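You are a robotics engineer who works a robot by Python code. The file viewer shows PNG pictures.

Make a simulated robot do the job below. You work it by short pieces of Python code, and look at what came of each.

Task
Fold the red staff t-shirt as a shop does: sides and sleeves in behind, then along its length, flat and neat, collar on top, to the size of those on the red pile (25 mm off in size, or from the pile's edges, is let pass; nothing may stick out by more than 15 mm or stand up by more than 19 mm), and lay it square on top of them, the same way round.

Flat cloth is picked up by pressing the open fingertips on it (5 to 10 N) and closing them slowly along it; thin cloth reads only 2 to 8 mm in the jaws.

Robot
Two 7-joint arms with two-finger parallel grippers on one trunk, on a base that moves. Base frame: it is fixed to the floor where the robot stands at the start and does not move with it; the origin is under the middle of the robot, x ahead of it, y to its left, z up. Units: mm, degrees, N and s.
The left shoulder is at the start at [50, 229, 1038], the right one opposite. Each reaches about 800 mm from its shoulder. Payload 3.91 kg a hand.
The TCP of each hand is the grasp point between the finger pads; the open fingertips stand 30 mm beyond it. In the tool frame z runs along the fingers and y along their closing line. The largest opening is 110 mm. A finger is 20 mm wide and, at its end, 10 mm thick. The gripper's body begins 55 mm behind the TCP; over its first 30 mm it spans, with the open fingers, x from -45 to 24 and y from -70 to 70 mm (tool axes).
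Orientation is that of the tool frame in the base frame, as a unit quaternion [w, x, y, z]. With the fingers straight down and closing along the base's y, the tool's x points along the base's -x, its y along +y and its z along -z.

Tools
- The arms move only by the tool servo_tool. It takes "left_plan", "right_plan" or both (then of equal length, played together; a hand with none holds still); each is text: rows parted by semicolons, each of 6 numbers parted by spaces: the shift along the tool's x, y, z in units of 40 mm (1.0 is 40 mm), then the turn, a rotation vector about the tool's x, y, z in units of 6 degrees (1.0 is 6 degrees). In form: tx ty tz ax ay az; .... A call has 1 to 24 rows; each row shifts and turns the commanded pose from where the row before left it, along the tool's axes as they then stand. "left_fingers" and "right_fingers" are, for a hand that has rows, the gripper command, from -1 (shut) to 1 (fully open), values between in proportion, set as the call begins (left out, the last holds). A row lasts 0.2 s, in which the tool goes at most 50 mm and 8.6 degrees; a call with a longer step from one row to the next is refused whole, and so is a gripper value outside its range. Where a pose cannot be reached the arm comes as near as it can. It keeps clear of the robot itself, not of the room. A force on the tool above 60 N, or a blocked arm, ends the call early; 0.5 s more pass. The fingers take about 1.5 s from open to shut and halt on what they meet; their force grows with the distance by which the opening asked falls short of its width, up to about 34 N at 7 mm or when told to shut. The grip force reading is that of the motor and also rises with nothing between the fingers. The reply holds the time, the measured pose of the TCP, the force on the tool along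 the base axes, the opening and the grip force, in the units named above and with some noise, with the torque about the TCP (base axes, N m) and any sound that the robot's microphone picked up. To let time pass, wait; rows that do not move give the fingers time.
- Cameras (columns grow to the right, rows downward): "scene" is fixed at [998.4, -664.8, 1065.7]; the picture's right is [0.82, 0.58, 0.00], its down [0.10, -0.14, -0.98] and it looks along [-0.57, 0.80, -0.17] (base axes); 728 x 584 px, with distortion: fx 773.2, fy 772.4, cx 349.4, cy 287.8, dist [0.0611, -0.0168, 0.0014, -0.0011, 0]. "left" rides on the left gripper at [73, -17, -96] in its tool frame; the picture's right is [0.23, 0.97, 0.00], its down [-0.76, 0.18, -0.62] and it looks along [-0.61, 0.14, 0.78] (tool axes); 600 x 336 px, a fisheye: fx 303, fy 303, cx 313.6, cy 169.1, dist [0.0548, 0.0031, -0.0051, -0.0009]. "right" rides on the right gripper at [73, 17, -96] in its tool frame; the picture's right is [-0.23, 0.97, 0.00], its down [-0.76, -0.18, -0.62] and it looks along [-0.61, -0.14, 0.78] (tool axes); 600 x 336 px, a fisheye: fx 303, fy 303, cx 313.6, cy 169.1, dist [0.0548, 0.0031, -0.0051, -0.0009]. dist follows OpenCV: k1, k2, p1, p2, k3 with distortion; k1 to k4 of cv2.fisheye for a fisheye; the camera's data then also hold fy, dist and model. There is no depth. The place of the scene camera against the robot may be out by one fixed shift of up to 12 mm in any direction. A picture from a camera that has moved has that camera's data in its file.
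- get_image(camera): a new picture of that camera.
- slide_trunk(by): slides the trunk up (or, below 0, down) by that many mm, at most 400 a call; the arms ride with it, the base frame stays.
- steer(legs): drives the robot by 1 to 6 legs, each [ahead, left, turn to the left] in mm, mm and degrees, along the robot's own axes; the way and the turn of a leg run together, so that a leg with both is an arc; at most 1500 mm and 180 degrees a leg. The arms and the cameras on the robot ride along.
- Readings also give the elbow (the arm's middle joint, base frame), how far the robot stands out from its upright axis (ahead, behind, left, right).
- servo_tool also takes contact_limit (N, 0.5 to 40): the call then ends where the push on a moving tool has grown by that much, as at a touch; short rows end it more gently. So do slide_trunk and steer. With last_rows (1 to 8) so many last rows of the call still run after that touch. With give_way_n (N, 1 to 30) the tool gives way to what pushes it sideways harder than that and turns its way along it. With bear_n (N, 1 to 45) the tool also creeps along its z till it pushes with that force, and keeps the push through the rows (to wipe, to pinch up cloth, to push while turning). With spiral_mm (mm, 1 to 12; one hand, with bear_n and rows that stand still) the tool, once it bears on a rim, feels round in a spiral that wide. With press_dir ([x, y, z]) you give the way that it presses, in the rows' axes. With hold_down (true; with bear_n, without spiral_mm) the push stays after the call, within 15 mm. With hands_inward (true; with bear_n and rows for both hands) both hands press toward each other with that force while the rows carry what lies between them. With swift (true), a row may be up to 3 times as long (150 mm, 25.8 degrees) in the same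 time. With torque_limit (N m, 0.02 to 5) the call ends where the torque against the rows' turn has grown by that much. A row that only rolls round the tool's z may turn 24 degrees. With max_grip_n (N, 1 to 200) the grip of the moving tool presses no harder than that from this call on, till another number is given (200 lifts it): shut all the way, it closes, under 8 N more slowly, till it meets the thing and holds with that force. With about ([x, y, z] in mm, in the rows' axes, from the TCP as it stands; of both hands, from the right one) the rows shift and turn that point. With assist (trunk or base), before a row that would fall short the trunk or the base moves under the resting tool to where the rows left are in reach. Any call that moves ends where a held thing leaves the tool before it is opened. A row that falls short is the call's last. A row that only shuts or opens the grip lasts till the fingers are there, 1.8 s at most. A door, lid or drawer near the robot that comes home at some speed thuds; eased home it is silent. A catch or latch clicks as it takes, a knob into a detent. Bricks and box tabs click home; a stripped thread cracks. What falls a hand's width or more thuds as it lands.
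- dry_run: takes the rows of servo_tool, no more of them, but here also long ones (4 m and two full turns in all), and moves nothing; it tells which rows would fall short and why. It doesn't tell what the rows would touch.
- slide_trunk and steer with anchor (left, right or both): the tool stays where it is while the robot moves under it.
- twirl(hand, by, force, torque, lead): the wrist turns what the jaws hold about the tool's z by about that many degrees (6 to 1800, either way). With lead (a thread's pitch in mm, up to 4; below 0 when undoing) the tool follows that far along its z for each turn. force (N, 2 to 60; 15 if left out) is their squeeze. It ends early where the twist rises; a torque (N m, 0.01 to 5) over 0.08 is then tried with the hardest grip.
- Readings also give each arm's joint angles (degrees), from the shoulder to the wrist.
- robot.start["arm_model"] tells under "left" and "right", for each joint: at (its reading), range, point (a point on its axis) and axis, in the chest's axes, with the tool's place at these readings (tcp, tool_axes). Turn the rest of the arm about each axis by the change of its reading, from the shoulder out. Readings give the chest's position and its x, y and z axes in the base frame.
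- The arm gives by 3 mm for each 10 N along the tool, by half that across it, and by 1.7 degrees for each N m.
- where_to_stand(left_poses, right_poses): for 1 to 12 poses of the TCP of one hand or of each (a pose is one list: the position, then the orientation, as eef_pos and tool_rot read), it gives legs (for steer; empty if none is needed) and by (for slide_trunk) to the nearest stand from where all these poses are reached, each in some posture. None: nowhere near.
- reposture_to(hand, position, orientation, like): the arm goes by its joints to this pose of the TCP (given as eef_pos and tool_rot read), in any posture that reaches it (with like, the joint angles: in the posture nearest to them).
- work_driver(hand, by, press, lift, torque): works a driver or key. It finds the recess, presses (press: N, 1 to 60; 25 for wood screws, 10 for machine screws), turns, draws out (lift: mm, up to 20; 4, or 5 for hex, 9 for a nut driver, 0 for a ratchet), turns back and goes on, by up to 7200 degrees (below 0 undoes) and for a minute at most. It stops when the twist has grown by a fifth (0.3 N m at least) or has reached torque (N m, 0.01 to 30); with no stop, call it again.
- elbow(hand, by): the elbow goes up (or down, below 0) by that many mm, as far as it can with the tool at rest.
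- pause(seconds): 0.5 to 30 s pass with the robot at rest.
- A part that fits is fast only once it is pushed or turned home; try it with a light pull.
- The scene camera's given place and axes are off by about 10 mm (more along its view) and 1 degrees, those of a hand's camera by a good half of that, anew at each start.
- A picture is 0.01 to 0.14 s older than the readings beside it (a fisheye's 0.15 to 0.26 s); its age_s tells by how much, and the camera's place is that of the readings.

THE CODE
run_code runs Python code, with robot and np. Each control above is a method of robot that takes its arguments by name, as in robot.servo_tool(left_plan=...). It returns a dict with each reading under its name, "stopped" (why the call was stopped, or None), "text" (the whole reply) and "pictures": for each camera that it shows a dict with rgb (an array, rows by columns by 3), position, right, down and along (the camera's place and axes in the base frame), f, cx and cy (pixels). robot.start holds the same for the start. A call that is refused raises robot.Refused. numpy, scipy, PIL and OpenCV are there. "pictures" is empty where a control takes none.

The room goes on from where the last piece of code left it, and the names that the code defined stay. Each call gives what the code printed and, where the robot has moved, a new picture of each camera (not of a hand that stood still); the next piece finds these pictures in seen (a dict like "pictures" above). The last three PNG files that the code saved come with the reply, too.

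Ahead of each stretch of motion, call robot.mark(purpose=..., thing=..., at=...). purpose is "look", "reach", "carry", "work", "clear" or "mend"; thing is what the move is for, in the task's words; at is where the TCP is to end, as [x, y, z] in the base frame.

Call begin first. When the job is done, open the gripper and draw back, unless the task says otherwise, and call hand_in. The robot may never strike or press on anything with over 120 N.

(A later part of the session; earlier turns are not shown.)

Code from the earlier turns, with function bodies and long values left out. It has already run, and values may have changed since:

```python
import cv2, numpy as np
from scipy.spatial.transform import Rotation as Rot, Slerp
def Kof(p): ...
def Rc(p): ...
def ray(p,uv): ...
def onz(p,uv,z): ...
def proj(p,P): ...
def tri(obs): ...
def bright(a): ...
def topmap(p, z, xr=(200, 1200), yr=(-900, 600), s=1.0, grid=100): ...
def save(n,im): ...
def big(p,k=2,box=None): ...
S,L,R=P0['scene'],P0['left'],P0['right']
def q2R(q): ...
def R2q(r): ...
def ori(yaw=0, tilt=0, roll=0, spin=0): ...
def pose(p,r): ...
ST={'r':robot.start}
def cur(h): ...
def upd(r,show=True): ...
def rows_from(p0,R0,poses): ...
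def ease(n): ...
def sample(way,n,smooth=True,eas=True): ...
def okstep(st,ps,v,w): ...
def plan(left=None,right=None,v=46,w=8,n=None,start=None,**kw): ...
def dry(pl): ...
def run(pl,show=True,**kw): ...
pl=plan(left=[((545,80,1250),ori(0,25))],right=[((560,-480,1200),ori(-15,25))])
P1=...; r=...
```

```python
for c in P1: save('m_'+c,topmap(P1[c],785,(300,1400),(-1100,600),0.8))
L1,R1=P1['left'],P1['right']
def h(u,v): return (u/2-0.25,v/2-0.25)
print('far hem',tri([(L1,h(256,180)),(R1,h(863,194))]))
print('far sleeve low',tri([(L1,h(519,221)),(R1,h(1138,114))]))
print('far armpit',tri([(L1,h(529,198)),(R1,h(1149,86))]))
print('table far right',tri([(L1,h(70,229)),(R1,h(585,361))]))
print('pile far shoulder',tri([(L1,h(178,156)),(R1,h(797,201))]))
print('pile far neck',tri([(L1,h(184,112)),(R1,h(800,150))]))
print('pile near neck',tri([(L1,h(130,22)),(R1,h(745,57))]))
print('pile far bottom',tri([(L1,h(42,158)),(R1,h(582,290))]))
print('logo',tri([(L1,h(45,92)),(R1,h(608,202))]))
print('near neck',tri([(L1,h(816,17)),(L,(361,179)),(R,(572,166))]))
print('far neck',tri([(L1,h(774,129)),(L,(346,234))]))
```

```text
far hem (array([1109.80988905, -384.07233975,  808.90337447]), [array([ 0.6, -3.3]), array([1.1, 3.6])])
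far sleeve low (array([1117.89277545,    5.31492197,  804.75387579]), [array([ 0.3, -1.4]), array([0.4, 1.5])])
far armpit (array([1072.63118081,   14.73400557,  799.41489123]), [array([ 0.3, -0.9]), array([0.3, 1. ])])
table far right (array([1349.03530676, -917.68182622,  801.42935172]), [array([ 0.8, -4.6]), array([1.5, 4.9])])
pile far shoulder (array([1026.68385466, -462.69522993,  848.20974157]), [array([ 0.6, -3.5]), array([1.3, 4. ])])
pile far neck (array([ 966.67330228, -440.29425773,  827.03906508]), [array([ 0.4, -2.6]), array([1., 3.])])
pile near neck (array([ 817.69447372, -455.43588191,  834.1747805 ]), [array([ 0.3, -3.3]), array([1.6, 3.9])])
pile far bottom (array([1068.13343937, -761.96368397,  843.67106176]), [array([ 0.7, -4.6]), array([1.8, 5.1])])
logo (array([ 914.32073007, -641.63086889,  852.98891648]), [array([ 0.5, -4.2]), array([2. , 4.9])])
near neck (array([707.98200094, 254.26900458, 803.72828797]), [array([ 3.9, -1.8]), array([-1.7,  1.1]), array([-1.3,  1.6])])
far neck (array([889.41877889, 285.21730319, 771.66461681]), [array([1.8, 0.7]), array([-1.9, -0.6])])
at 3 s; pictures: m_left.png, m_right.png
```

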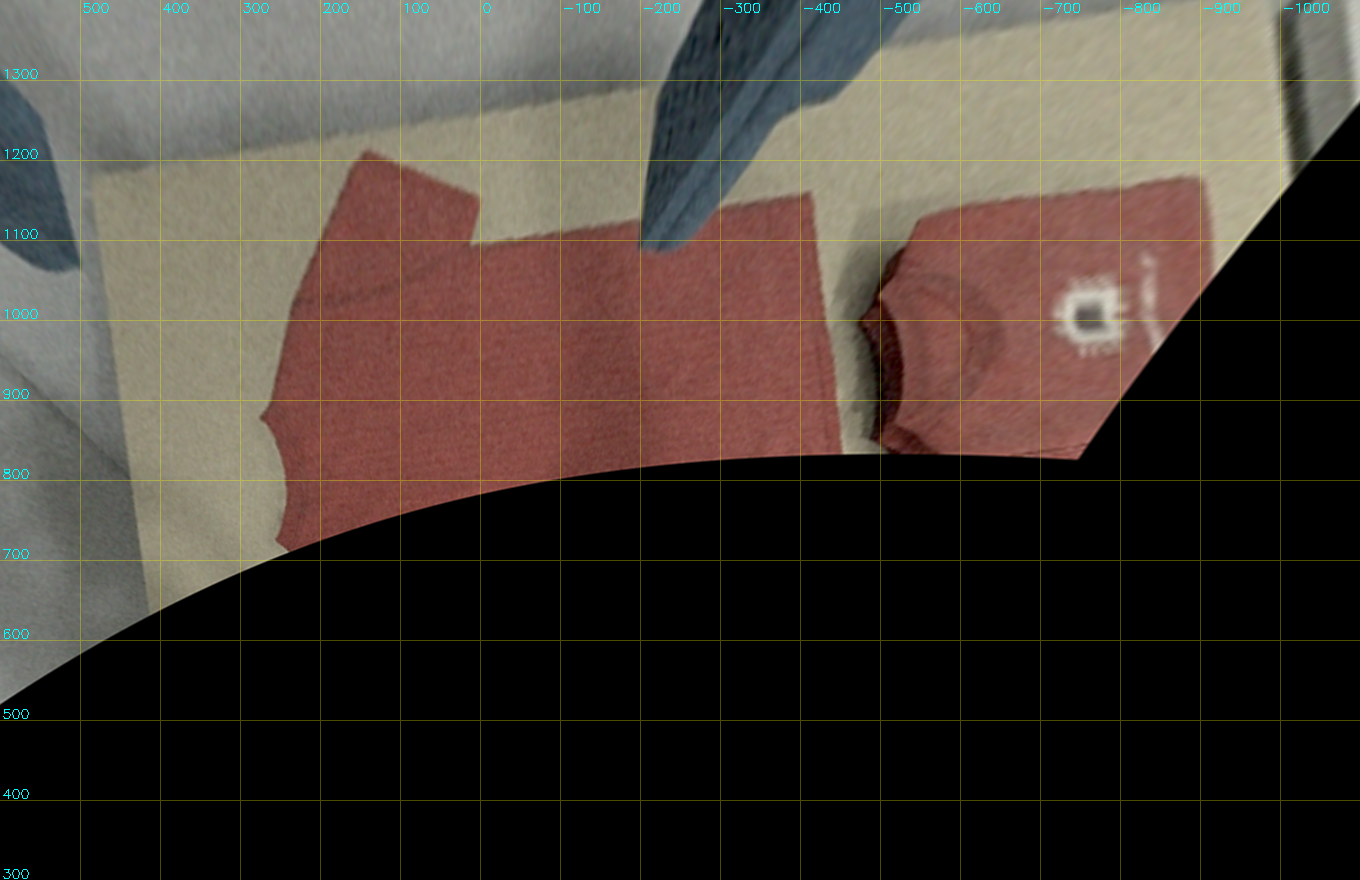

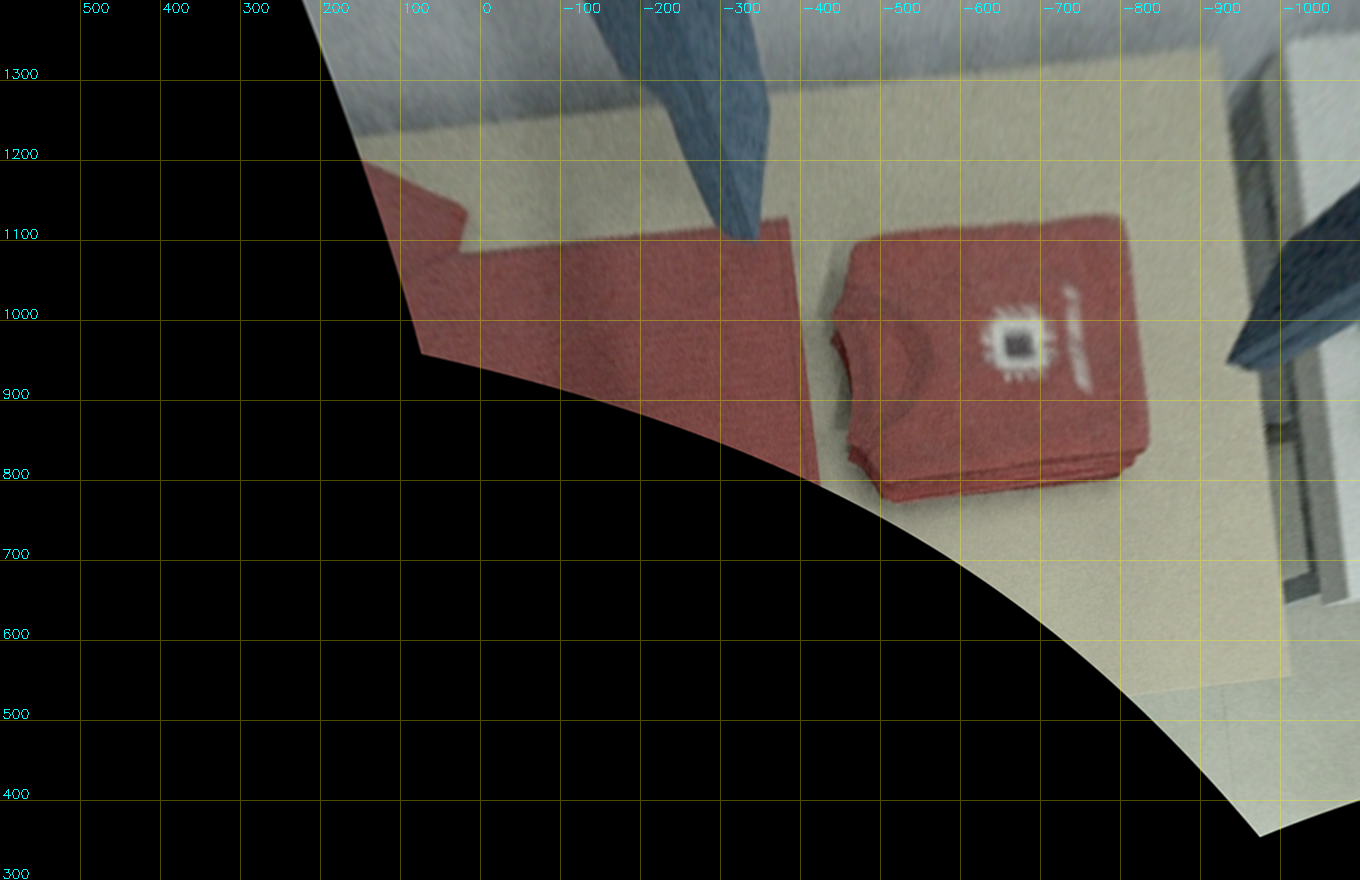

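```python
import time
from scipy.optimize import least_squares
def corr(p,e):
    # e: rotation vector (deg) and shift (mm) in the camera's own axes
    q=dict(p); M=Rc(p); u,_,vt=np.linalg.svd(M); M=u@vt
    N=Rot.from_rotvec(np.radians(e[:3])).as_matrix().T@M
    q['right'],q['down'],q['along']=N; q['position']=np.array(p['position'])+M.T@e[3:6]; return q
IM={'L':(L,'left'),'R':(R,'right'),'S':(S,'scene'),'L1':(L1,'left'),'R1':(R1,'right')}
OB={'L':dict(nhem=(14,170),nlow=(351,100),npit=(382,157),nsh=(679,219),nneck=(723,359),fneck=(693,467),tnl=(1018,37)),
'R':dict(nhem=(482,392),ntop=(1026,102),nlow=(884,236),nsh=(1120,245),nneck=(1145,331),tnr=(85,405)),
'S':dict(ntop=(672,770),nlow=(682,863),nsh=(992,760),nneck=(1238,764),tnl=(866,662)),
'L1':dict(fhem=(256,180),flow=(519,221),fpit=(529,198),ftop=(611,262),fneck=(774,129),nneck=(816,17),tfl=(821,294),logo=(45,92)),
'R1':dict(fhem=(863,194),flow=(1138,114),fpit=(1149,86),tfr=(585,361),tnr=(143,129),logo=(608,202))}
names=sorted({n for o in OB.values() for n in o})
X0={}
for k,o in OB.items():
    for n,uv in o.items(): X0[n]=onz(IM[k][0],h(*uv),790)[0]
# finger tip corners in the tool frame
def toolcam(p,r,hd):
    Rt=q2R(r[hd+'_tool_rot']); return lambda P: Rt.apply(P)+np.array(r[hd+'_eef_pos'])
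tips=np.array([[10,-55,30],[-10,-55,30],[10,55,30],[-10,55,30]],float)
print(proj(L,toolcam(L,robot.start,'left')(tips))*2, proj(R,toolcam(R,robot.start,'right')(tips))*2)
def unpack(x):
    E={'left':x[0:6],'right':x[6:12],'scene':x[12:18]}; zt,zl=x[18:20]
    PT={n:np.r_[x[20+2*i:22+2*i], zl if n=='logo' else (zt if n[0]=='t' else zt+3)] for i,n in enumerate(names)}
    return E,PT
def res(x):
    E,PT=unpack(x); out=[]
    for k,o in OB.items():
        p=corr(IM[k][0],E[IM[k][1]])
        for n,uv in o.items(): out+=list((proj(p,PT[n])[0]-h(*uv))/0.8)
    for c in E: out+=list(E[c][:3]/(0.7 if c=='scene' else 0.5))+list(E[c][3:]/(8 if c=='scene' else 4))
    a,b,c,d=PT['tnl'],PT['tnr'],PT['tfr'],PT['tfl']
    out+=list((a+c-b-d)[:2]/2)+[(np.linalg.norm(a-c)-np.linalg.norm(b-d))/2]
    return np.array(out)
x0=np.r_[np.zeros(18),790,850,np.concatenate([X0[n][:2] for n in names])]
sol=least_squares(res,x0,loss='soft_l1'); E,PT=unpack(sol.x)
np.set_printoptions(precision=1,suppress=True,linewidth=160)
print({k:np.round(v,2).tolist() for k,v in E.items()}); print(res(sol.x))
d=PT['tnl']-PT['tnr']; TH=np.degrees(np.arctan2(-d[0],d[1])); print('table heading',TH)
RT=Rot.from_euler('z',TH,degrees=True)
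for n in names: print(n,PT[n],RT.inv().apply(PT[n]))
```

```text
[[405.91493799 171.67889973]
 [403.3273364  245.10912103]
 [849.84298232 264.24272513]
 [818.93395684 325.39800021]] [[405.71571514 270.1722504 ]
 [436.74220021 331.09228944]
 [851.20048135 178.21406809]
 [853.43273023 251.43818691]]
{'left': [0.56, -0.0, 1.44, 6.24, 3.9, -1.7], 'right': [-0.19, -0.38, -0.24, -4.39, -0.13, -5.73], 'scene': [0.27, -0.9, 0.53, -2.51, 1.69, -3.69]}
[-0.1 -0.1  0.5  0.2 -0.   0.  -0.1  0.3  0.3  0.2  0.1  0.7 -0.1  0.5  0.1  0.2  0.2  0.  -0.9 -0.1 -0.1 -0.9 -0.4  0.2 -0.8  0.2 -0.1  0.5 -0.  -0.3  0.1
  0.1  0.1  0.3 -0.2 -0.6  0.1 -0.3  0.  -0.1 -1.2  0.4 -0.  -0.  -0.  -0.6  0.2 -0.8 -0.  -0.6  0.  -0.2  0.   0.3  0.   0.1  1.2 -0.2  0.5  0.2  0.  -0.1
  0.   0.1  1.1 -0.   2.9  1.6  1.  -0.4 -0.4 -0.8 -0.5 -1.1 -0.  -1.4  0.4 -1.3  0.8 -0.3  0.2 -0.5 -0.2 -0.2  0.1]
table heading 6.772811757481523
fhem [1122.8 -390.1  785.7] [1068.9 -519.8  785.7]
flow [1132.1   11.7  785.7] [1125.6 -121.9  785.7]
fneck [872.  286.7 785.7] [899.7 181.9 785.7]
fpit [1080.3   20.2  785.7] [1075.1 -107.4  785.7]
ftop [1195.6  156.   785.7] [1205.7   13.9  785.7]
logo [ 924.7 -660.3  825.2] [ 840.4 -764.7  825.2]
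nhem [ 633.8 -447.6  785.7] [ 576.6 -519.3  785.7]
nlow [540.9 -62.  785.7] [ 529.9 -125.4  785.7]
nneck [719.4 270.8 785.7] [746.3 184.  785.7]
npit [582.7 -37.2 785.7] [ 574.3 -105.7  785.7]
nsh [592.1 194.3 785.7] [610.9 123.1 785.7]
ntop [439.4  63.6 785.7] [443.9  11.4 785.7]
tfl [1178.   498.5  782.7] [1228.5  356.1  782.7]
tfr [1347.6 -934.2  782.7] [ 1228.  -1086.7   782.7]
tnl [380.2 403.8 782.7] [425.1 356.2 782.7]
tnr [  550.3 -1028.6   782.7] [  425.1 -1086.3   782.7]
at 3 s; pictures: none, as the robot has not moved
```

```python
def crop(p,c,k=8,w=30):
    x0,y0=int(c[0]-w),int(c[1]-w); a=bright(p['rgb'])[max(y0,0):y0+2*w,max(x0,0):x0+2*w]
    return cv2.resize(a,None,fx=k,fy=k,interpolation=cv2.INTER_CUBIC)
save('tips',np.vstack([np.hstack([crop(L1,(185,105)),crop(L1,(432,150))]),np.hstack([crop(R1,(215,150)),crop(R1,(455,105))])]))
def T2B(u,v,z): return RT.apply([u,v,z])
def B2T(p): return RT.inv().apply(p)
def tmap(p,z,ur=(400,1260),vr=(-1120,400),s=0.85,grid=100):
    q=dict(p)
    for k in('position','right','down','along'): q[k]=B2T(np.array(p[k],float))
    return topmap(q,z,ur,vr,s,grid)
save('p_R1',tmap(corr(R1,E['right']),825,(620,1060),(-1000,-480),2,50))
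save('p_L1',tmap(corr(L1,E['left']),825,(620,1060),(-1000,-480),2,50))
```

```text
at 3 s; pictures: tips.png, p_R1.png, p_L1.png
```

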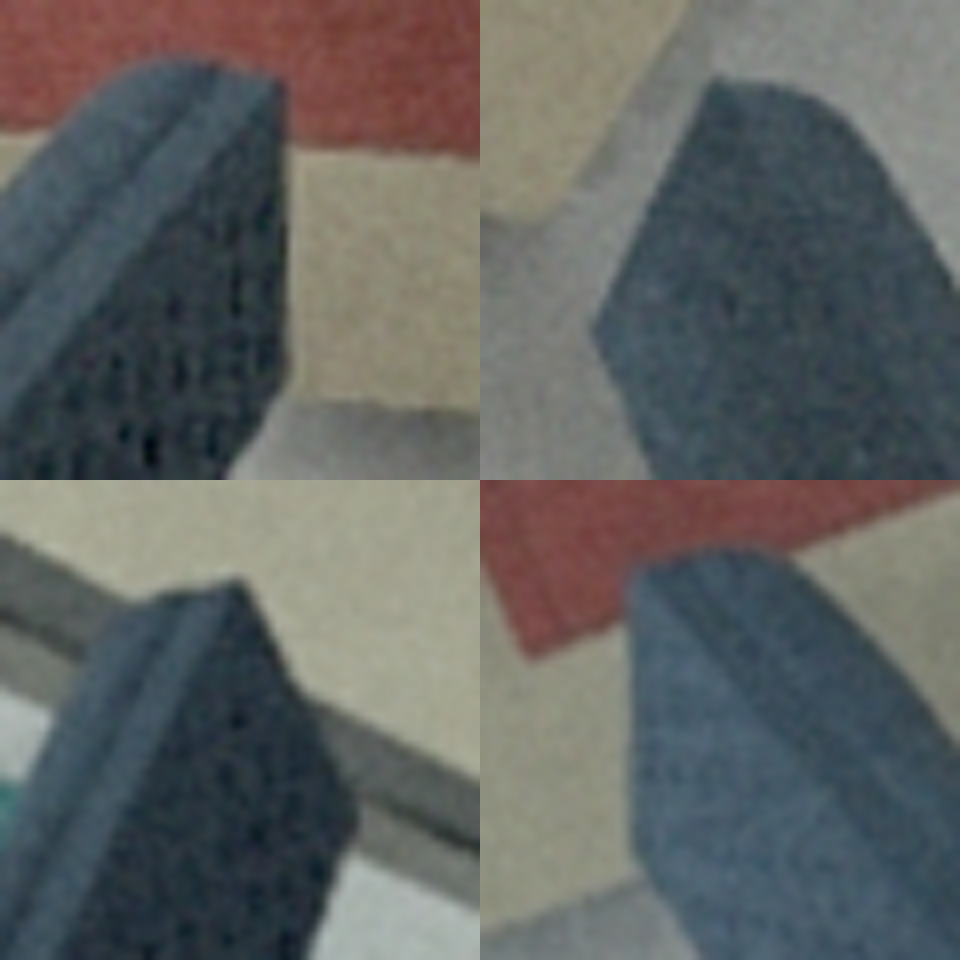

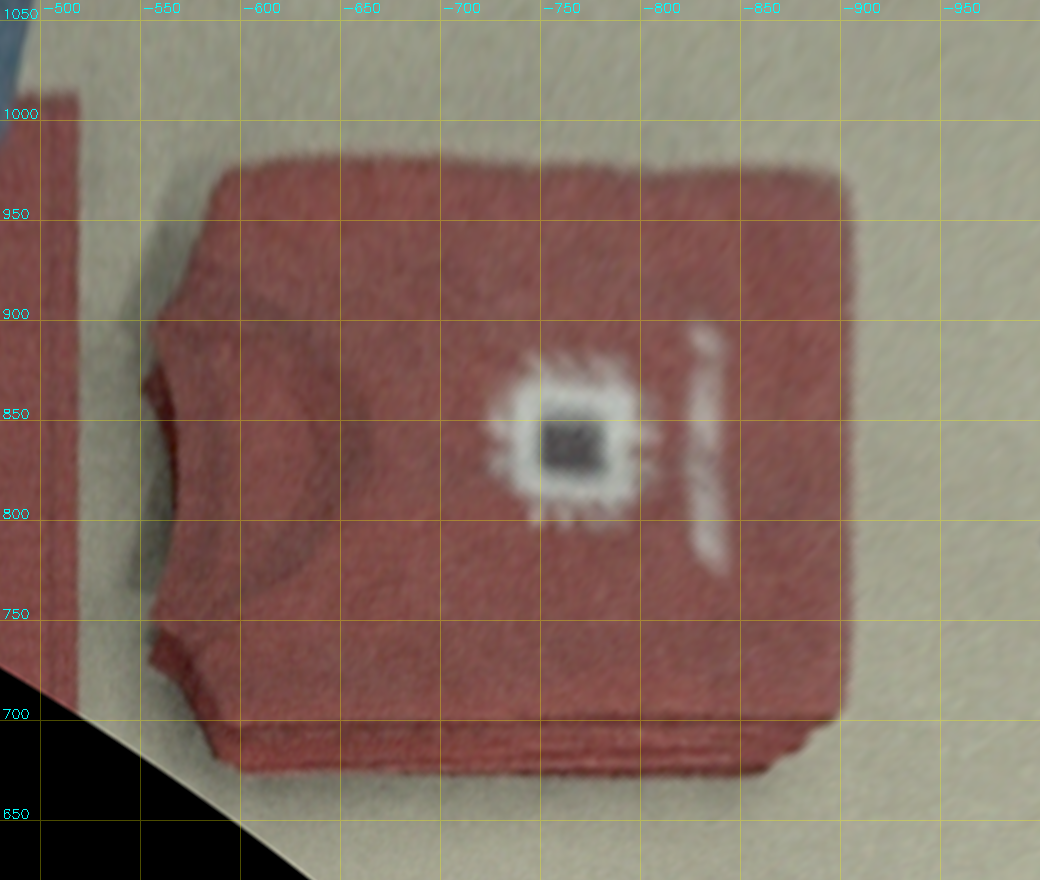

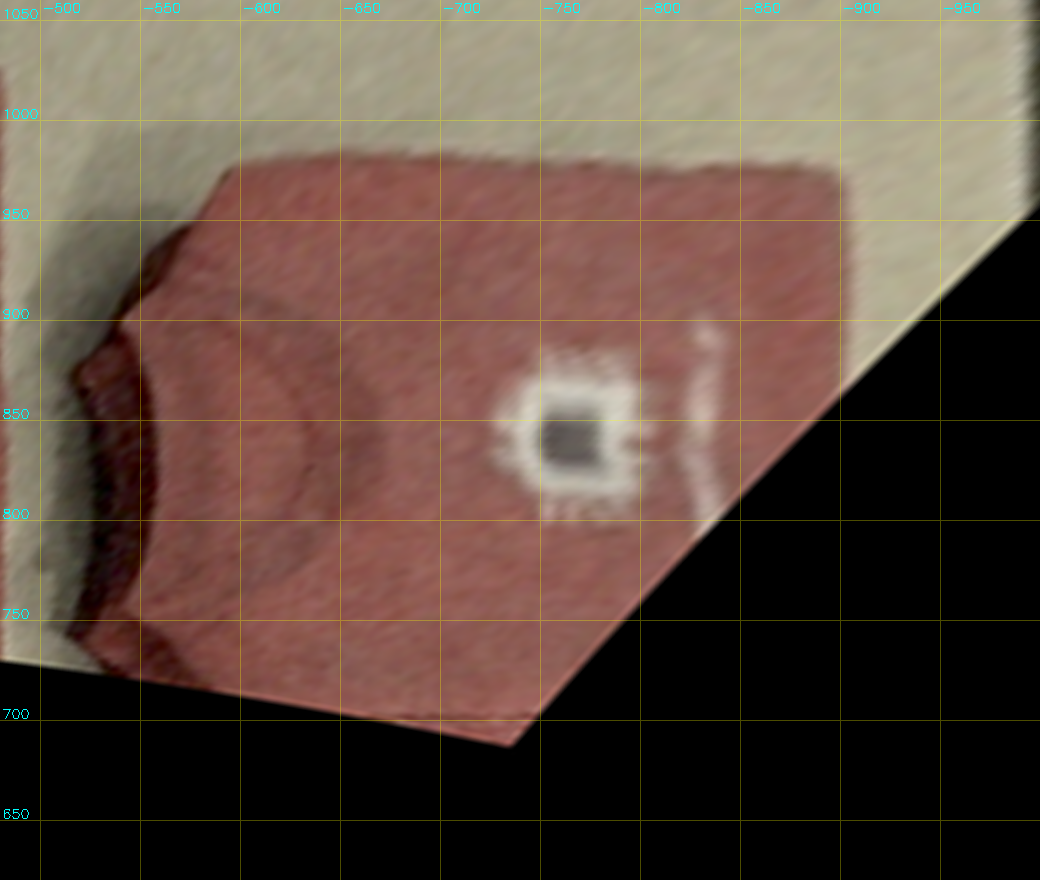

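```python
TIP={'left':[(190.3,84.3),(190.8,122.3),(431.1,129.1),(415.3,160.8)],'right':[(214.7,131.7),(229.7,162.7),(443.1,85.9),(443.6,121.4)]}
def res2(y):
    x=y[:-3]; g,tz,hw=y[-3:]; out=list(res(x)); E,_=unpack(x)
    tp=np.array([[hw,-g,tz],[-hw,-g,tz],[hw,g,tz],[-hw,g,tz]])
    for hd,p in(('left',L),('right',R)):
        out+=list(((proj(corr(p,E[hd]),toolcam(p,robot.start,hd)(tp))-np.array(TIP[hd]))/1.0).ravel())
    return np.array(out+[(g-55)/2,(tz-30)/1.5,(hw-10)/1])
sol2=least_squares(res2,np.r_[sol.x,55,30,10],loss='soft_l1'); E,PT=unpack(sol2.x[:-3])
print({k:np.round(v,2).tolist() for k,v in E.items()},sol2.x[-3:]); print(res2(sol2.x))
d=PT['tnl']-PT['tnr']; TH=np.degrees(np.arctan2(-d[0],d[1])); print('table heading',TH)
RT=Rot.from_euler('z',TH,degrees=True)
for n in names: print(n,PT[n],B2T(PT[n]))
Sc=corr(S,E['scene'])
def ony(p,uv,y):
    d=ray(p,uv)[0]; o=p['position']; return o+d*(y-o[1])/d[1]
for nm,uv,ys in [('chest front',(135,240),(0,)),('chest low',(105,285),(0,)),('hip plate front',(122,345),(0,60,120)),('thigh',(197,452),(80,120,160,200)),('thigh2',(168,415),(80,120,160,200)),('r thigh',(58,522),(-60,-100,-140)),('hip front',(95,410),(0,))]:
    print(nm,[ony(Sc,uv,y) for y in ys])
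```

```text
{'left': [0.57, -0.28, 1.41, 1.44, 2.44, 1.76], 'right': [-0.1, -0.66, -0.16, -5.87, 2.62, -5.8], 'scene': [0.24, -0.94, 0.63, -4.24, 0.5, -0.84]} [58.7 29.6 10.2]
[-0.7 -0.1  0.4  0.3 -0.   0.   0.1  0.6  0.1  1.  -0.2  2.   0.1  0.2  0.4  0.1  0.1 -0.1 -0.7 -0.2 -0.4 -1.1 -0.8  0.2 -0.3 -0.3  0.   0.3 -0.  -0.3  0.
 -0.   0.1  0.3 -0.1 -0.4  0.1 -0.4  0.2 -0.  -1.   0.5  0.  -0.   0.3 -1.2  0.7 -2.2 -0.4 -0.6  0.  -0.4  0.1  0.3 -0.2 -0.   0.9 -0.3  0.2  0.3  0.3  0.2
  0.1  0.3  1.1 -0.6  2.8  0.4  0.6  0.4 -0.2 -1.3 -0.3 -1.5  0.7 -1.5  0.3 -1.3  0.9 -0.5  0.1 -0.1 -0.  -0.2 -0.2  0.3  0.3  0.1  0.4 -0.6 -0.6 -0.  -0.3
 -0.2  0.2 -0.4 -0.6  0.5  0.   0.1  0.5  1.9 -0.3  0.2]
table heading 6.573996554832752
fhem [1119.9 -395.5  788.3] [1067.3 -521.2  788.3]
flow [1130.1    3.9  788.3] [1123.1 -125.5  788.3]
fneck [870.7 277.  788.3] [896.7 175.5 788.3]
fpit [1078.7   12.5  788.3] [1073.1 -111.   788.3]
ftop [1193.   146.3  788.3] [1201.9    8.8  788.3]
logo [ 922.8 -664.5  827. ] [ 840.7 -765.7  827. ]
nhem [ 632.8 -450.9  788.3] [ 577.  -520.4  788.3]
nlow [541.1 -66.5 788.3] [ 529.9 -128.   788.3]
nneck [718.4 261.4 788.3] [743.6 177.4 788.3]
npit [582.3 -41.9 788.3] [ 573.7 -108.3  788.3]
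nsh [592.1 186.6 788.3] [609.5 117.6 788.3]
ntop [440.3  58.4 788.3] [444.1   7.6 788.3]
tfl [1176.   484.4  785.3] [1223.8  346.5  785.3]
tfr [1340.  -939.2  785.3] [ 1223.7 -1086.5   785.3]
tnl [383.2 392.7 785.3] [425.6 346.2 785.3]
tnr [  547.2 -1030.6   785.3] [  425.6 -1086.4   785.3]
chest front [array([150.8,   0. , 956.9])]
chest low [array([ 80.1,   0. , 889.5])]
hip plate front [array([109.2,   0. , 806.6]), array([ 29.6,  60. , 783.4]), array([-50. , 120. , 760.1])]
thigh [array([163.2,  80. , 634.1]), array([118.7, 120. , 611.1]), array([ 74.2, 160. , 588. ]), array([ 29.7, 200. , 565. ])]
thigh2 [array([102.8,  80. , 679.8]), array([ 55.1, 120. , 659.2]), array([  7.3, 160. , 638.6]), array([-40.4, 200. , 617.9])]
r thigh [array([ 19.2, -60. , 543.3]), array([  83.4, -100. ,  577.6]), array([ 147.7, -140. ,  611.9])]
hip front [array([ 37.5,   0. , 698.5])]
at 3 s; pictures: none, as the robot has not moved
```

```python
AM=robot.start['arm_model']
def fk(hd,q,full=False):
    m=AM[hd]; Rm=np.eye(3); t=np.zeros(3); pts=[];ax=[]
    for i in range(7):
        a=np.array(m['axis'][i]);a=a/np.linalg.norm(a);p=np.array(m['point'][i])
        pts.append(Rm@p+t);ax.append(Rm@a)
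        Ri=Rot.from_rotvec(a*np.radians(q[i]-m['at'][i])).as_matrix()
        t=Rm@(p-Ri@p)+t; Rm=Rm@Ri
    P=Rm@np.array(m['tcp'])+t; Q=Rm@np.array(m['tool_axes']).T
    return (P,Q,np.array(pts),np.array(ax)) if full else (P,Q)
def ik(hd,P,Q,q0,it=80):
    q=np.array(q0,float); rg=np.array(AM[hd]['range']); Qm=Q.as_matrix()
    for k in range(it):
        p,r,pts,ax=fk(hd,q,True)
        e=np.r_[P-p,200*Rot.from_matrix(Qm@r.T).as_rotvec()]
        if np.linalg.norm(e)<0.3 and k>5: break
        J=np.r_[np.cross(ax,p-pts).T,200*ax.T]
        mid=rg.mean(1);half=(rg[:,1]-rg[:,0])/2; g=-((q-mid)/half)**7*0.08
        Jp=J.T@np.linalg.inv(J@J.T+25*np.eye(6))
        dq=Jp@e+(np.eye(7)-Jp@J)@g*(k<it-15)
        dq*=min(1,0.25/np.abs(dq).max()); q=np.clip(q+np.degrees(dq),rg[:,0]+1,rg[:,1]-1)
    return q,np.linalg.norm(e),pts[3]
def test(hd,stand,poses,q0=None):
    # stand=(u,v,heading,chest z), poses in the table frame
    Rb=Rot.from_euler('z',stand[2],degrees=True); q=q0 if q0 is not None else ST['r'][hd+'_joint angles']
    for p,o in poses:
        P=Rb.inv().apply(np.array(p,float)-[stand[0],stand[1],stand[3]])
        q,e,el=ik(hd,P,Rb.inv()*o,q); print(hd,np.array(p),'err %.1f'%e,np.round(q),'elbow',np.round(el+[0,0,stand[3]]))
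    return q
for st in [(60,-330,0,1168),(40,-330,0,1138)]:
    print(st)
    test('left',st,[((480,0,1050),ori(45)),((480,0,900),ori(90)),((484,0,817),ori(90)),((370,0,830),ori(90)),((260,0,830),ori(90)),((330,0,950),ori(90)),((460,0,1000),ori(90)),((640,0,830),ori(90)),((700,0,822),ori(90,0,0))],robot.start['left_joint angles'])
    test('right',st,[((560,-503,1050),ori(-45)),((605,-503,817),ori(-90)),((385,-503,830),ori(-90)),((460,-503,890),ori(-90)),((570,-503,822),ori(-90))],robot.start['right_joint angles'])
```

```text
(60, -330, 0, 1168)
left [ 480    0 1050] err 0.1 [ 137.   61. -135.  108.  -71.   82.  -98.] elbow [ 171.  494. 1275.]
left [480   0 900] err 0.1 [ 115.   60. -137.  108.  -85.   63.  -49.] elbow [ 206.  492. 1225.]
left [484   0 817] err 0.1 [  98.   57. -132.  101.  -92.   55.  -47.] elbow [ 230.  482. 1180.]
left [370   0 830] err 0.0 [  98.   77. -132.  125. -109.   62.  -37.] elbow [ 137.  527. 1167.]
left [260   0 830] err 0.0 [  89.   96. -132.  143. -126.   66.  -36.] elbow [  31.  539. 1155.]
left [330   0 950] err 0.0 [ 102.   93. -109.  141.  -96.   86.  -42.] elbow [  56.  540. 1162.]
left [ 460    0 1000] err 0.0 [ 106.   71. -104.  114.  -85.   89.  -48.] elbow [ 164.  517. 1195.]
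left [640   0 830] err 0.0 [  82.   37. -106.   55.  -83.   69.  -72.] elbow [ 307.  398. 1125.]
left [700   0 822] err 9.6 [ 75.  11. -97.   3. -80.  75. -98.] elbow [ 342.  305. 1093.]
right [ 560 -503 1050] err 0.0 [ 126.   29. -130.   90.  -58.   72.  -90.] elbow [ 284. -366. 1320.]
right [ 605 -503  817] err 0.1 [  96.   19. -136.   70.  -65.   52.  -50.] elbow [ 348. -314. 1185.]
right [ 385 -503  830] err 0.1 [ 109.   31. -145.  125. -104.   44.    2.] elbow [ 313. -378. 1239.]
right [ 460 -503  890] err 0.1 [ 113.   35. -136.  114.  -84.   53.  -20.] elbow [ 298. -394. 1257.]
right [ 570 -503  822] err 0.0 [  95.   26. -128.   81.  -79.   56.  -40.] elbow [ 335. -352. 1178.]
(40, -330, 0, 1138)
left [ 480    0 1050] err 0.1 [ 137.   58. -132.  102.  -68.   85. -101.] elbow [ 182.  483. 1259.]
left [480   0 900] err 0.1 [ 118.   58. -136.  104.  -80.   66.  -52.] elbow [ 211.  485. 1209.]
left [484   0 817] err 0.1 [ 102.   56. -131.   99.  -88.   58.  -50.] elbow [ 234.  478. 1164.]
left [370   0 830] err 0.0 [ 105.   76. -131.  124. -103.   66.  -40.] elbow [ 141.  526. 1148.]
left [260   0 830] err 2.1 [  71.   95. -105.  143. -117.   69.  -37.] elbow [  38.  539. 1136.]
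left [330   0 950] err 0.0 [ 87.  89. -86. 137. -90.  90. -42.] elbow [  74.  539. 1138.]
left [ 460    0 1000] err 0.0 [ 92.  68. -83. 109. -86.  98. -49.] elbow [ 183.  510. 1146.]
left [640   0 830] err 0.0 [ 78.  34. -89.  49. -94.  78. -75.] elbow [ 311.  387. 1081.]
left [700   0 822] err 18.3 [ 78.  19. -91.  20. -89.  77. -89.] elbow [ 351.  275. 1074.]
right [ 560 -503 1050] err 0.0 [ 126.   27. -128.   83.  -55.   77.  -94.] elbow [ 287. -354. 1295.]
right [ 605 -503  817] err 0.1 [  98.   18. -135.   66.  -61.   56.  -54.] elbow [ 349. -309. 1166.]
right [ 385 -503  830] err 0.1 [ 114.   31. -145.  124.  -94.   44.   -6.] elbow [ 304. -379. 1236.]
right [ 460 -503  890] err 0.1 [ 116.   34. -134.  111.  -78.   57.  -26.] elbow [ 293. -393. 1241.]
right [ 570 -503  822] err 0.0 [  97.   25. -127.   78.  -75.   59.  -44.] elbow [ 336. -347. 1162.]
at 3 s; pictures: none, as the robot has not moved
```

```python
ZT=785.3
def base():
    x,y,a=ST['r']['robot x, y, heading']; t=B2T([x,y,0]); return np.array([t[0],t[1],a-TH])
def leg(u,v,hdg):
    b=base(); d=Rot.from_euler('z',-b[2],degrees=True).apply([u-b[0],v-b[1],0])[:2]; a=hdg-b[2]; t=np.radians(a)
    if abs(t)>1e-4:
        V=np.array([[np.sin(t),-(1-np.cos(t))],[1-np.cos(t),np.sin(t)]])/t; d=np.linalg.solve(V,d)
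    return [round(float(d[0]),1),round(float(d[1]),1),round(float(a),2)]
def W(u,v,z,yaw=0,tilt=0,roll=0,spin=0): return (T2B(u,v,z),RT*ori(yaw,tilt,roll,spin))
def curT(hd):
    p,r=cur(hd); return B2T(p),RT.inv()*r
def tell():
    for hd in('left','right'):
        p,r=curT(hd); m=r.as_matrix(); print(hd,'uvz',p,'z-axis',np.round(m[:,2],3).tolist(),'yaw %.1f'%np.degrees(np.arctan2(-m[1,0],-m[0,0])),'elbow',B2T(ST['r'][hd+'_elbow']))
    print('base',base())
lg=leg(70,-330,0); print(lg)
robot.mark(purpose='reach',thing='near sleeve and hem corner of the red t-shirt',at=T2B(484,0,900).tolist())
upd(robot.steer(legs=[lg])); upd(robot.slide_trunk(by=130)); tell(); print(ST['r']['stands out'])
pl=plan(left=[W(484,0,900,90)],right=[W(608,-503,900,-90)]); print(len(pl['left'][1])); dry(pl)
```

```text
[91.6, -324.3, 6.77]
t 6.2 stopped None base [109.1, -318.4, 7.0] chest [111.8, -315.7, 1037.7]
  left [642.7, -170.1, 1250.0] [0.216, -0.06, 0.974, 0.013] F [-0.3, 0.0, 0.5] w 109.8 g 0.1 J [140.4, 4.1, -111.4, 41.4, -59.2, 97.1, -145.6]
  right [725.8, -724.2, 1200.1] [0.216, 0.066, 0.974, -0.016] F [-0.2, 0.2, 0.0] w 109.8 g 0.0 J [133.4, 39.7, -107.5, 35.6, -83.8, 98.4, -172.9]
t 8.2 stopped None base [109.2, -318.6, 7.0] chest [112.3, -316.1, 1168.0]
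  left [643.3, -170.5, 1379.4] [0.215, -0.06, 0.975, 0.013] F [0.1, 0.0, 0.9] w 109.8 g 0.0 J [140.4, 4.2, -111.4, 41.5, -59.2, 97.0, -145.5]
  right [726.4, -724.9, 1329.4] [0.216, 0.066, 0.974, -0.016] F [-0.3, -0.1, 0.1] w 109.8 g 0.1 J [133.4, 39.8, -107.7, 35.7, -83.6, 98.2, -172.9]
left uvz [ 619.6 -243.  1379.4] z-axis [0.421, 0.003, -0.907] yaw 0.5 elbow [ 326.6  -91.9 1401.8]
right uvz [ 638.6 -803.3 1329.4] z-axis [0.409, -0.107, -0.906] yaw -14.3 elbow [ 314.5 -737.9 1336. ]
base [  72.  -329.     0.4]
[600.0, 300.0, 300.0, 550.0]
14
every row is in reach
at 8 s; pictures: scene, right, left
```

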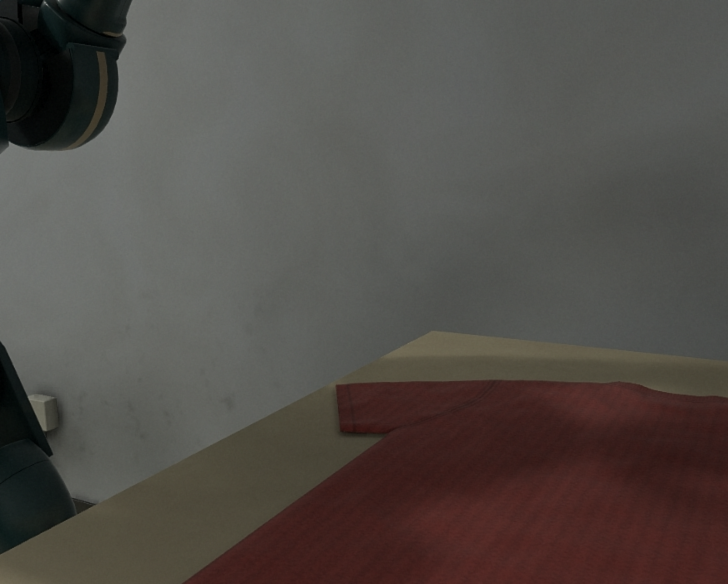

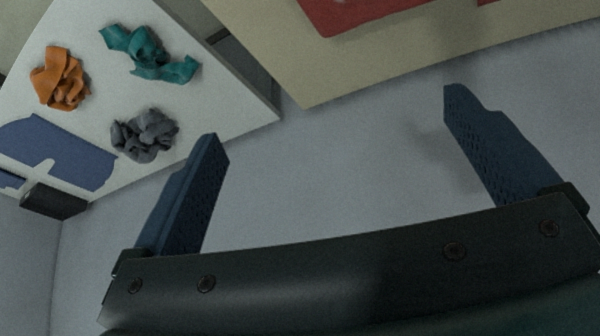

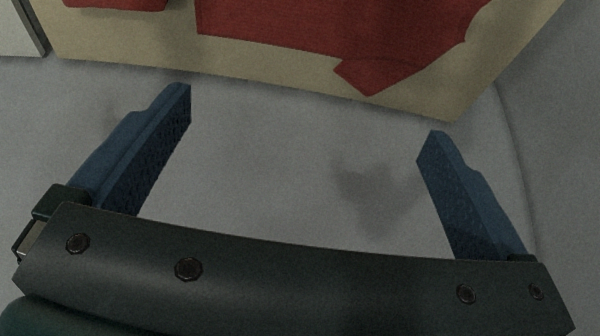

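```python
def G(w): return float(np.clip(w/55-1,-1,1))
def snap(cams=('left','right','scene')):
    return {c:corr(robot.get_image(camera=c)['pictures'][c],E[c]) for c in cams}
P2=snap(('left','right'))
pl=plan(left=[W(482,0,880,90)],right=[W(608,-503,880,-90)])
r=run(pl,left_fingers=G(44),right_fingers=G(44)); tell()
P3=snap()
save('a',np.hstack([tmap(P3['left'],ZT+2,(400,640),(-100,140),3,20),tmap(P3['right'],ZT+2,(500,740),(-620,-380),3,20)]))
```

```text
t 11.5 stopped None base [109.2, -318.6, 7.0] chest [111.8, -316.1, 1166.8]
  left [478.8, 56.1, 880.3] [-0.003, 0.745, -0.667, 0.001] F [0.1, 0.1, 0.2] w 43.7 g 0.0 J [102.2, 64.8, -123.4, 109.9, -93.0, 67.2, -46.4]
  right [660.7, -429.5, 880.3] [-0.001, 0.665, 0.747, 0.0] F [-0.1, 0.0, 0.3] w 43.3 g 0.1 J [95.5, 30.0, -117.0, 79.9, -80.3, 67.1, -42.9]
left uvz [482.1   0.9 880.3] z-axis [0.006, 0.002, -1.0] yaw 89.8 elbow [ 267.   177.7 1187. ]
right uvz [ 607.2 -502.3  880.3] z-axis [-0.001, 0.001, -1.0] yaw -89.9 elbow [ 404.2 -692.7 1183.9]
base [  72.  -329.     0.4]
at 11 s; pictures: scene, right, left, a.png
```

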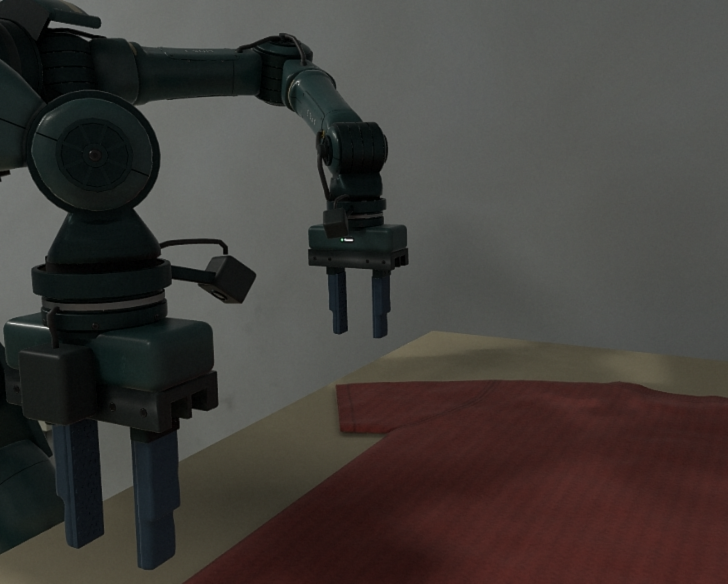

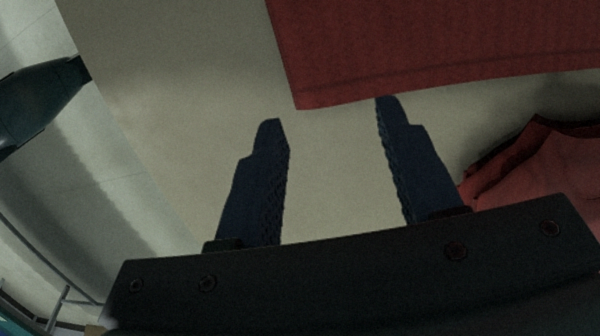

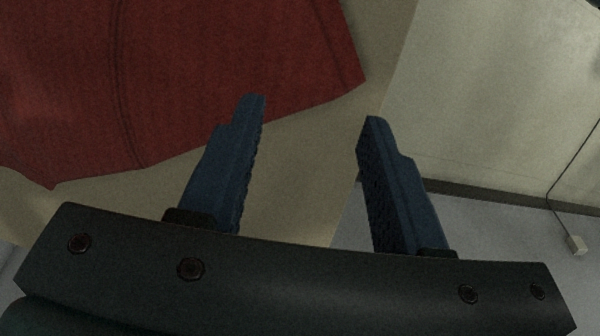

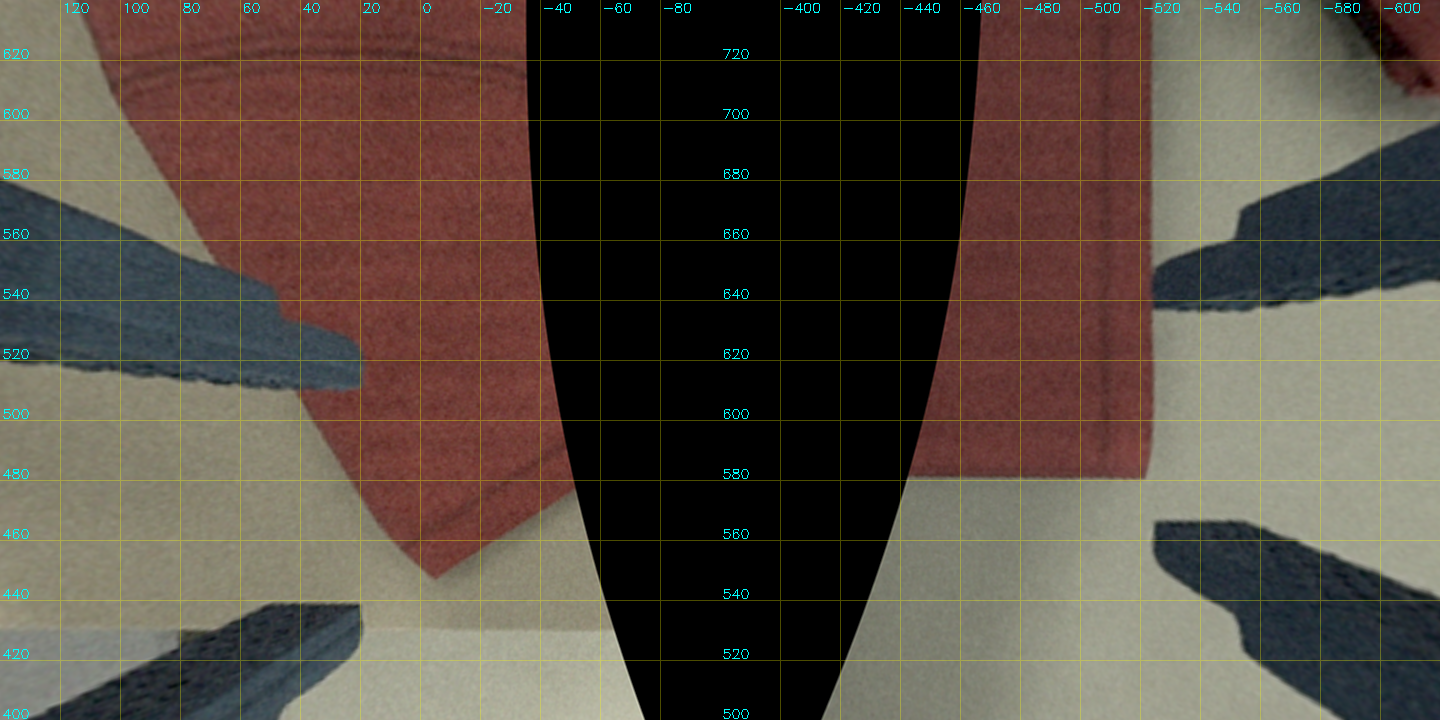

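```python
def raw(p,c):
    # undo corr()
    e=E[c]; N=Rc(p); M=Rot.from_rotvec(np.radians(e[:3])).as_matrix()@N; q=dict(p); q['right'],q['down'],q['along']=M; q['position']=p['position']-M.T@e[3:6]; return q
def sheet(items,k=8,w=15,cols=6):
    tiles=[]
    for p,c,nm in items:
        c=np.round(c).astype(int); a=np.pad(bright(p['rgb']),((w,w),(w,w),(0,0)))[c[1]:c[1]+2*w,c[0]:c[0]+2*w]
        t=cv2.resize(a,None,fx=k,fy=k,interpolation=cv2.INTER_CUBIC); m=int((w+0.5)*k)
        cv2.drawMarker(t,(m,m),(0,255,0),cv2.MARKER_CROSS,10,1); cv2.putText(t,'%s %d,%d'%(nm,*c),(2,14),0,0.5,(255,255,0),1); tiles.append(t)
    while len(tiles)%cols: tiles.append(tiles[0]*0)
    return np.vstack([np.hstack(tiles[i:i+cols]) for i in range(0,len(tiles),cols)])
it=[(P3['left'],(366,81),'ntop'),(P3['left'],(138,168),'nsh'),(P3['left'],(54,190),'nneck'),(P3['right'],(297,109),'nhem'),
(P2['left'],(196,32),'fhem'),(P2['left'],(333,71),'flow'),(P2['left'],(369,97),'ftop'),(P2['left'],(463,42),'fneck'),(P2['left'],(452,122),'tfl'),(P2['right'],(305,109),'tfr'),(P2['left'],(60,58),'tfr'),
(P3['scene'],(340,332),'L1'),(P3['scene'],(380,337),'L2')]
save('a',sheet(it))
r3=ST['r']
for hd in('left','right'):
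    tp=np.array([[a,b*24,30] for b in(-1,1) for a in(10,-10)]+[[a,b*34,30] for b in(-1,1) for a in(10,-10)],float)
    print(hd,proj(P3['scene'],toolcam(None,r3,hd)(tp)))
save('b',big(P3['scene'],6,(40,490,200,584))); save('c',big(P3['scene'],10,(320,300,400,350)))
```

```text
left [[373.9 344. ]
 [381.9 340.3]
 [338.1 339.8]
 [346.5 336.3]
 [381.6 344.9]
 [389.5 341.1]
 [330.9 339. ]
 [339.4 335.5]]
right [[ 95.3 544.6]
 [ 66.2 561.4]
 [159.8 565. ]
 [132.  583.6]
 [ 82.6 540.7]
 [ 53.3 557.1]
 [174.1 569.6]
 [146.6 588.5]]
at 11 s; pictures: a.png, b.png, c.png
```

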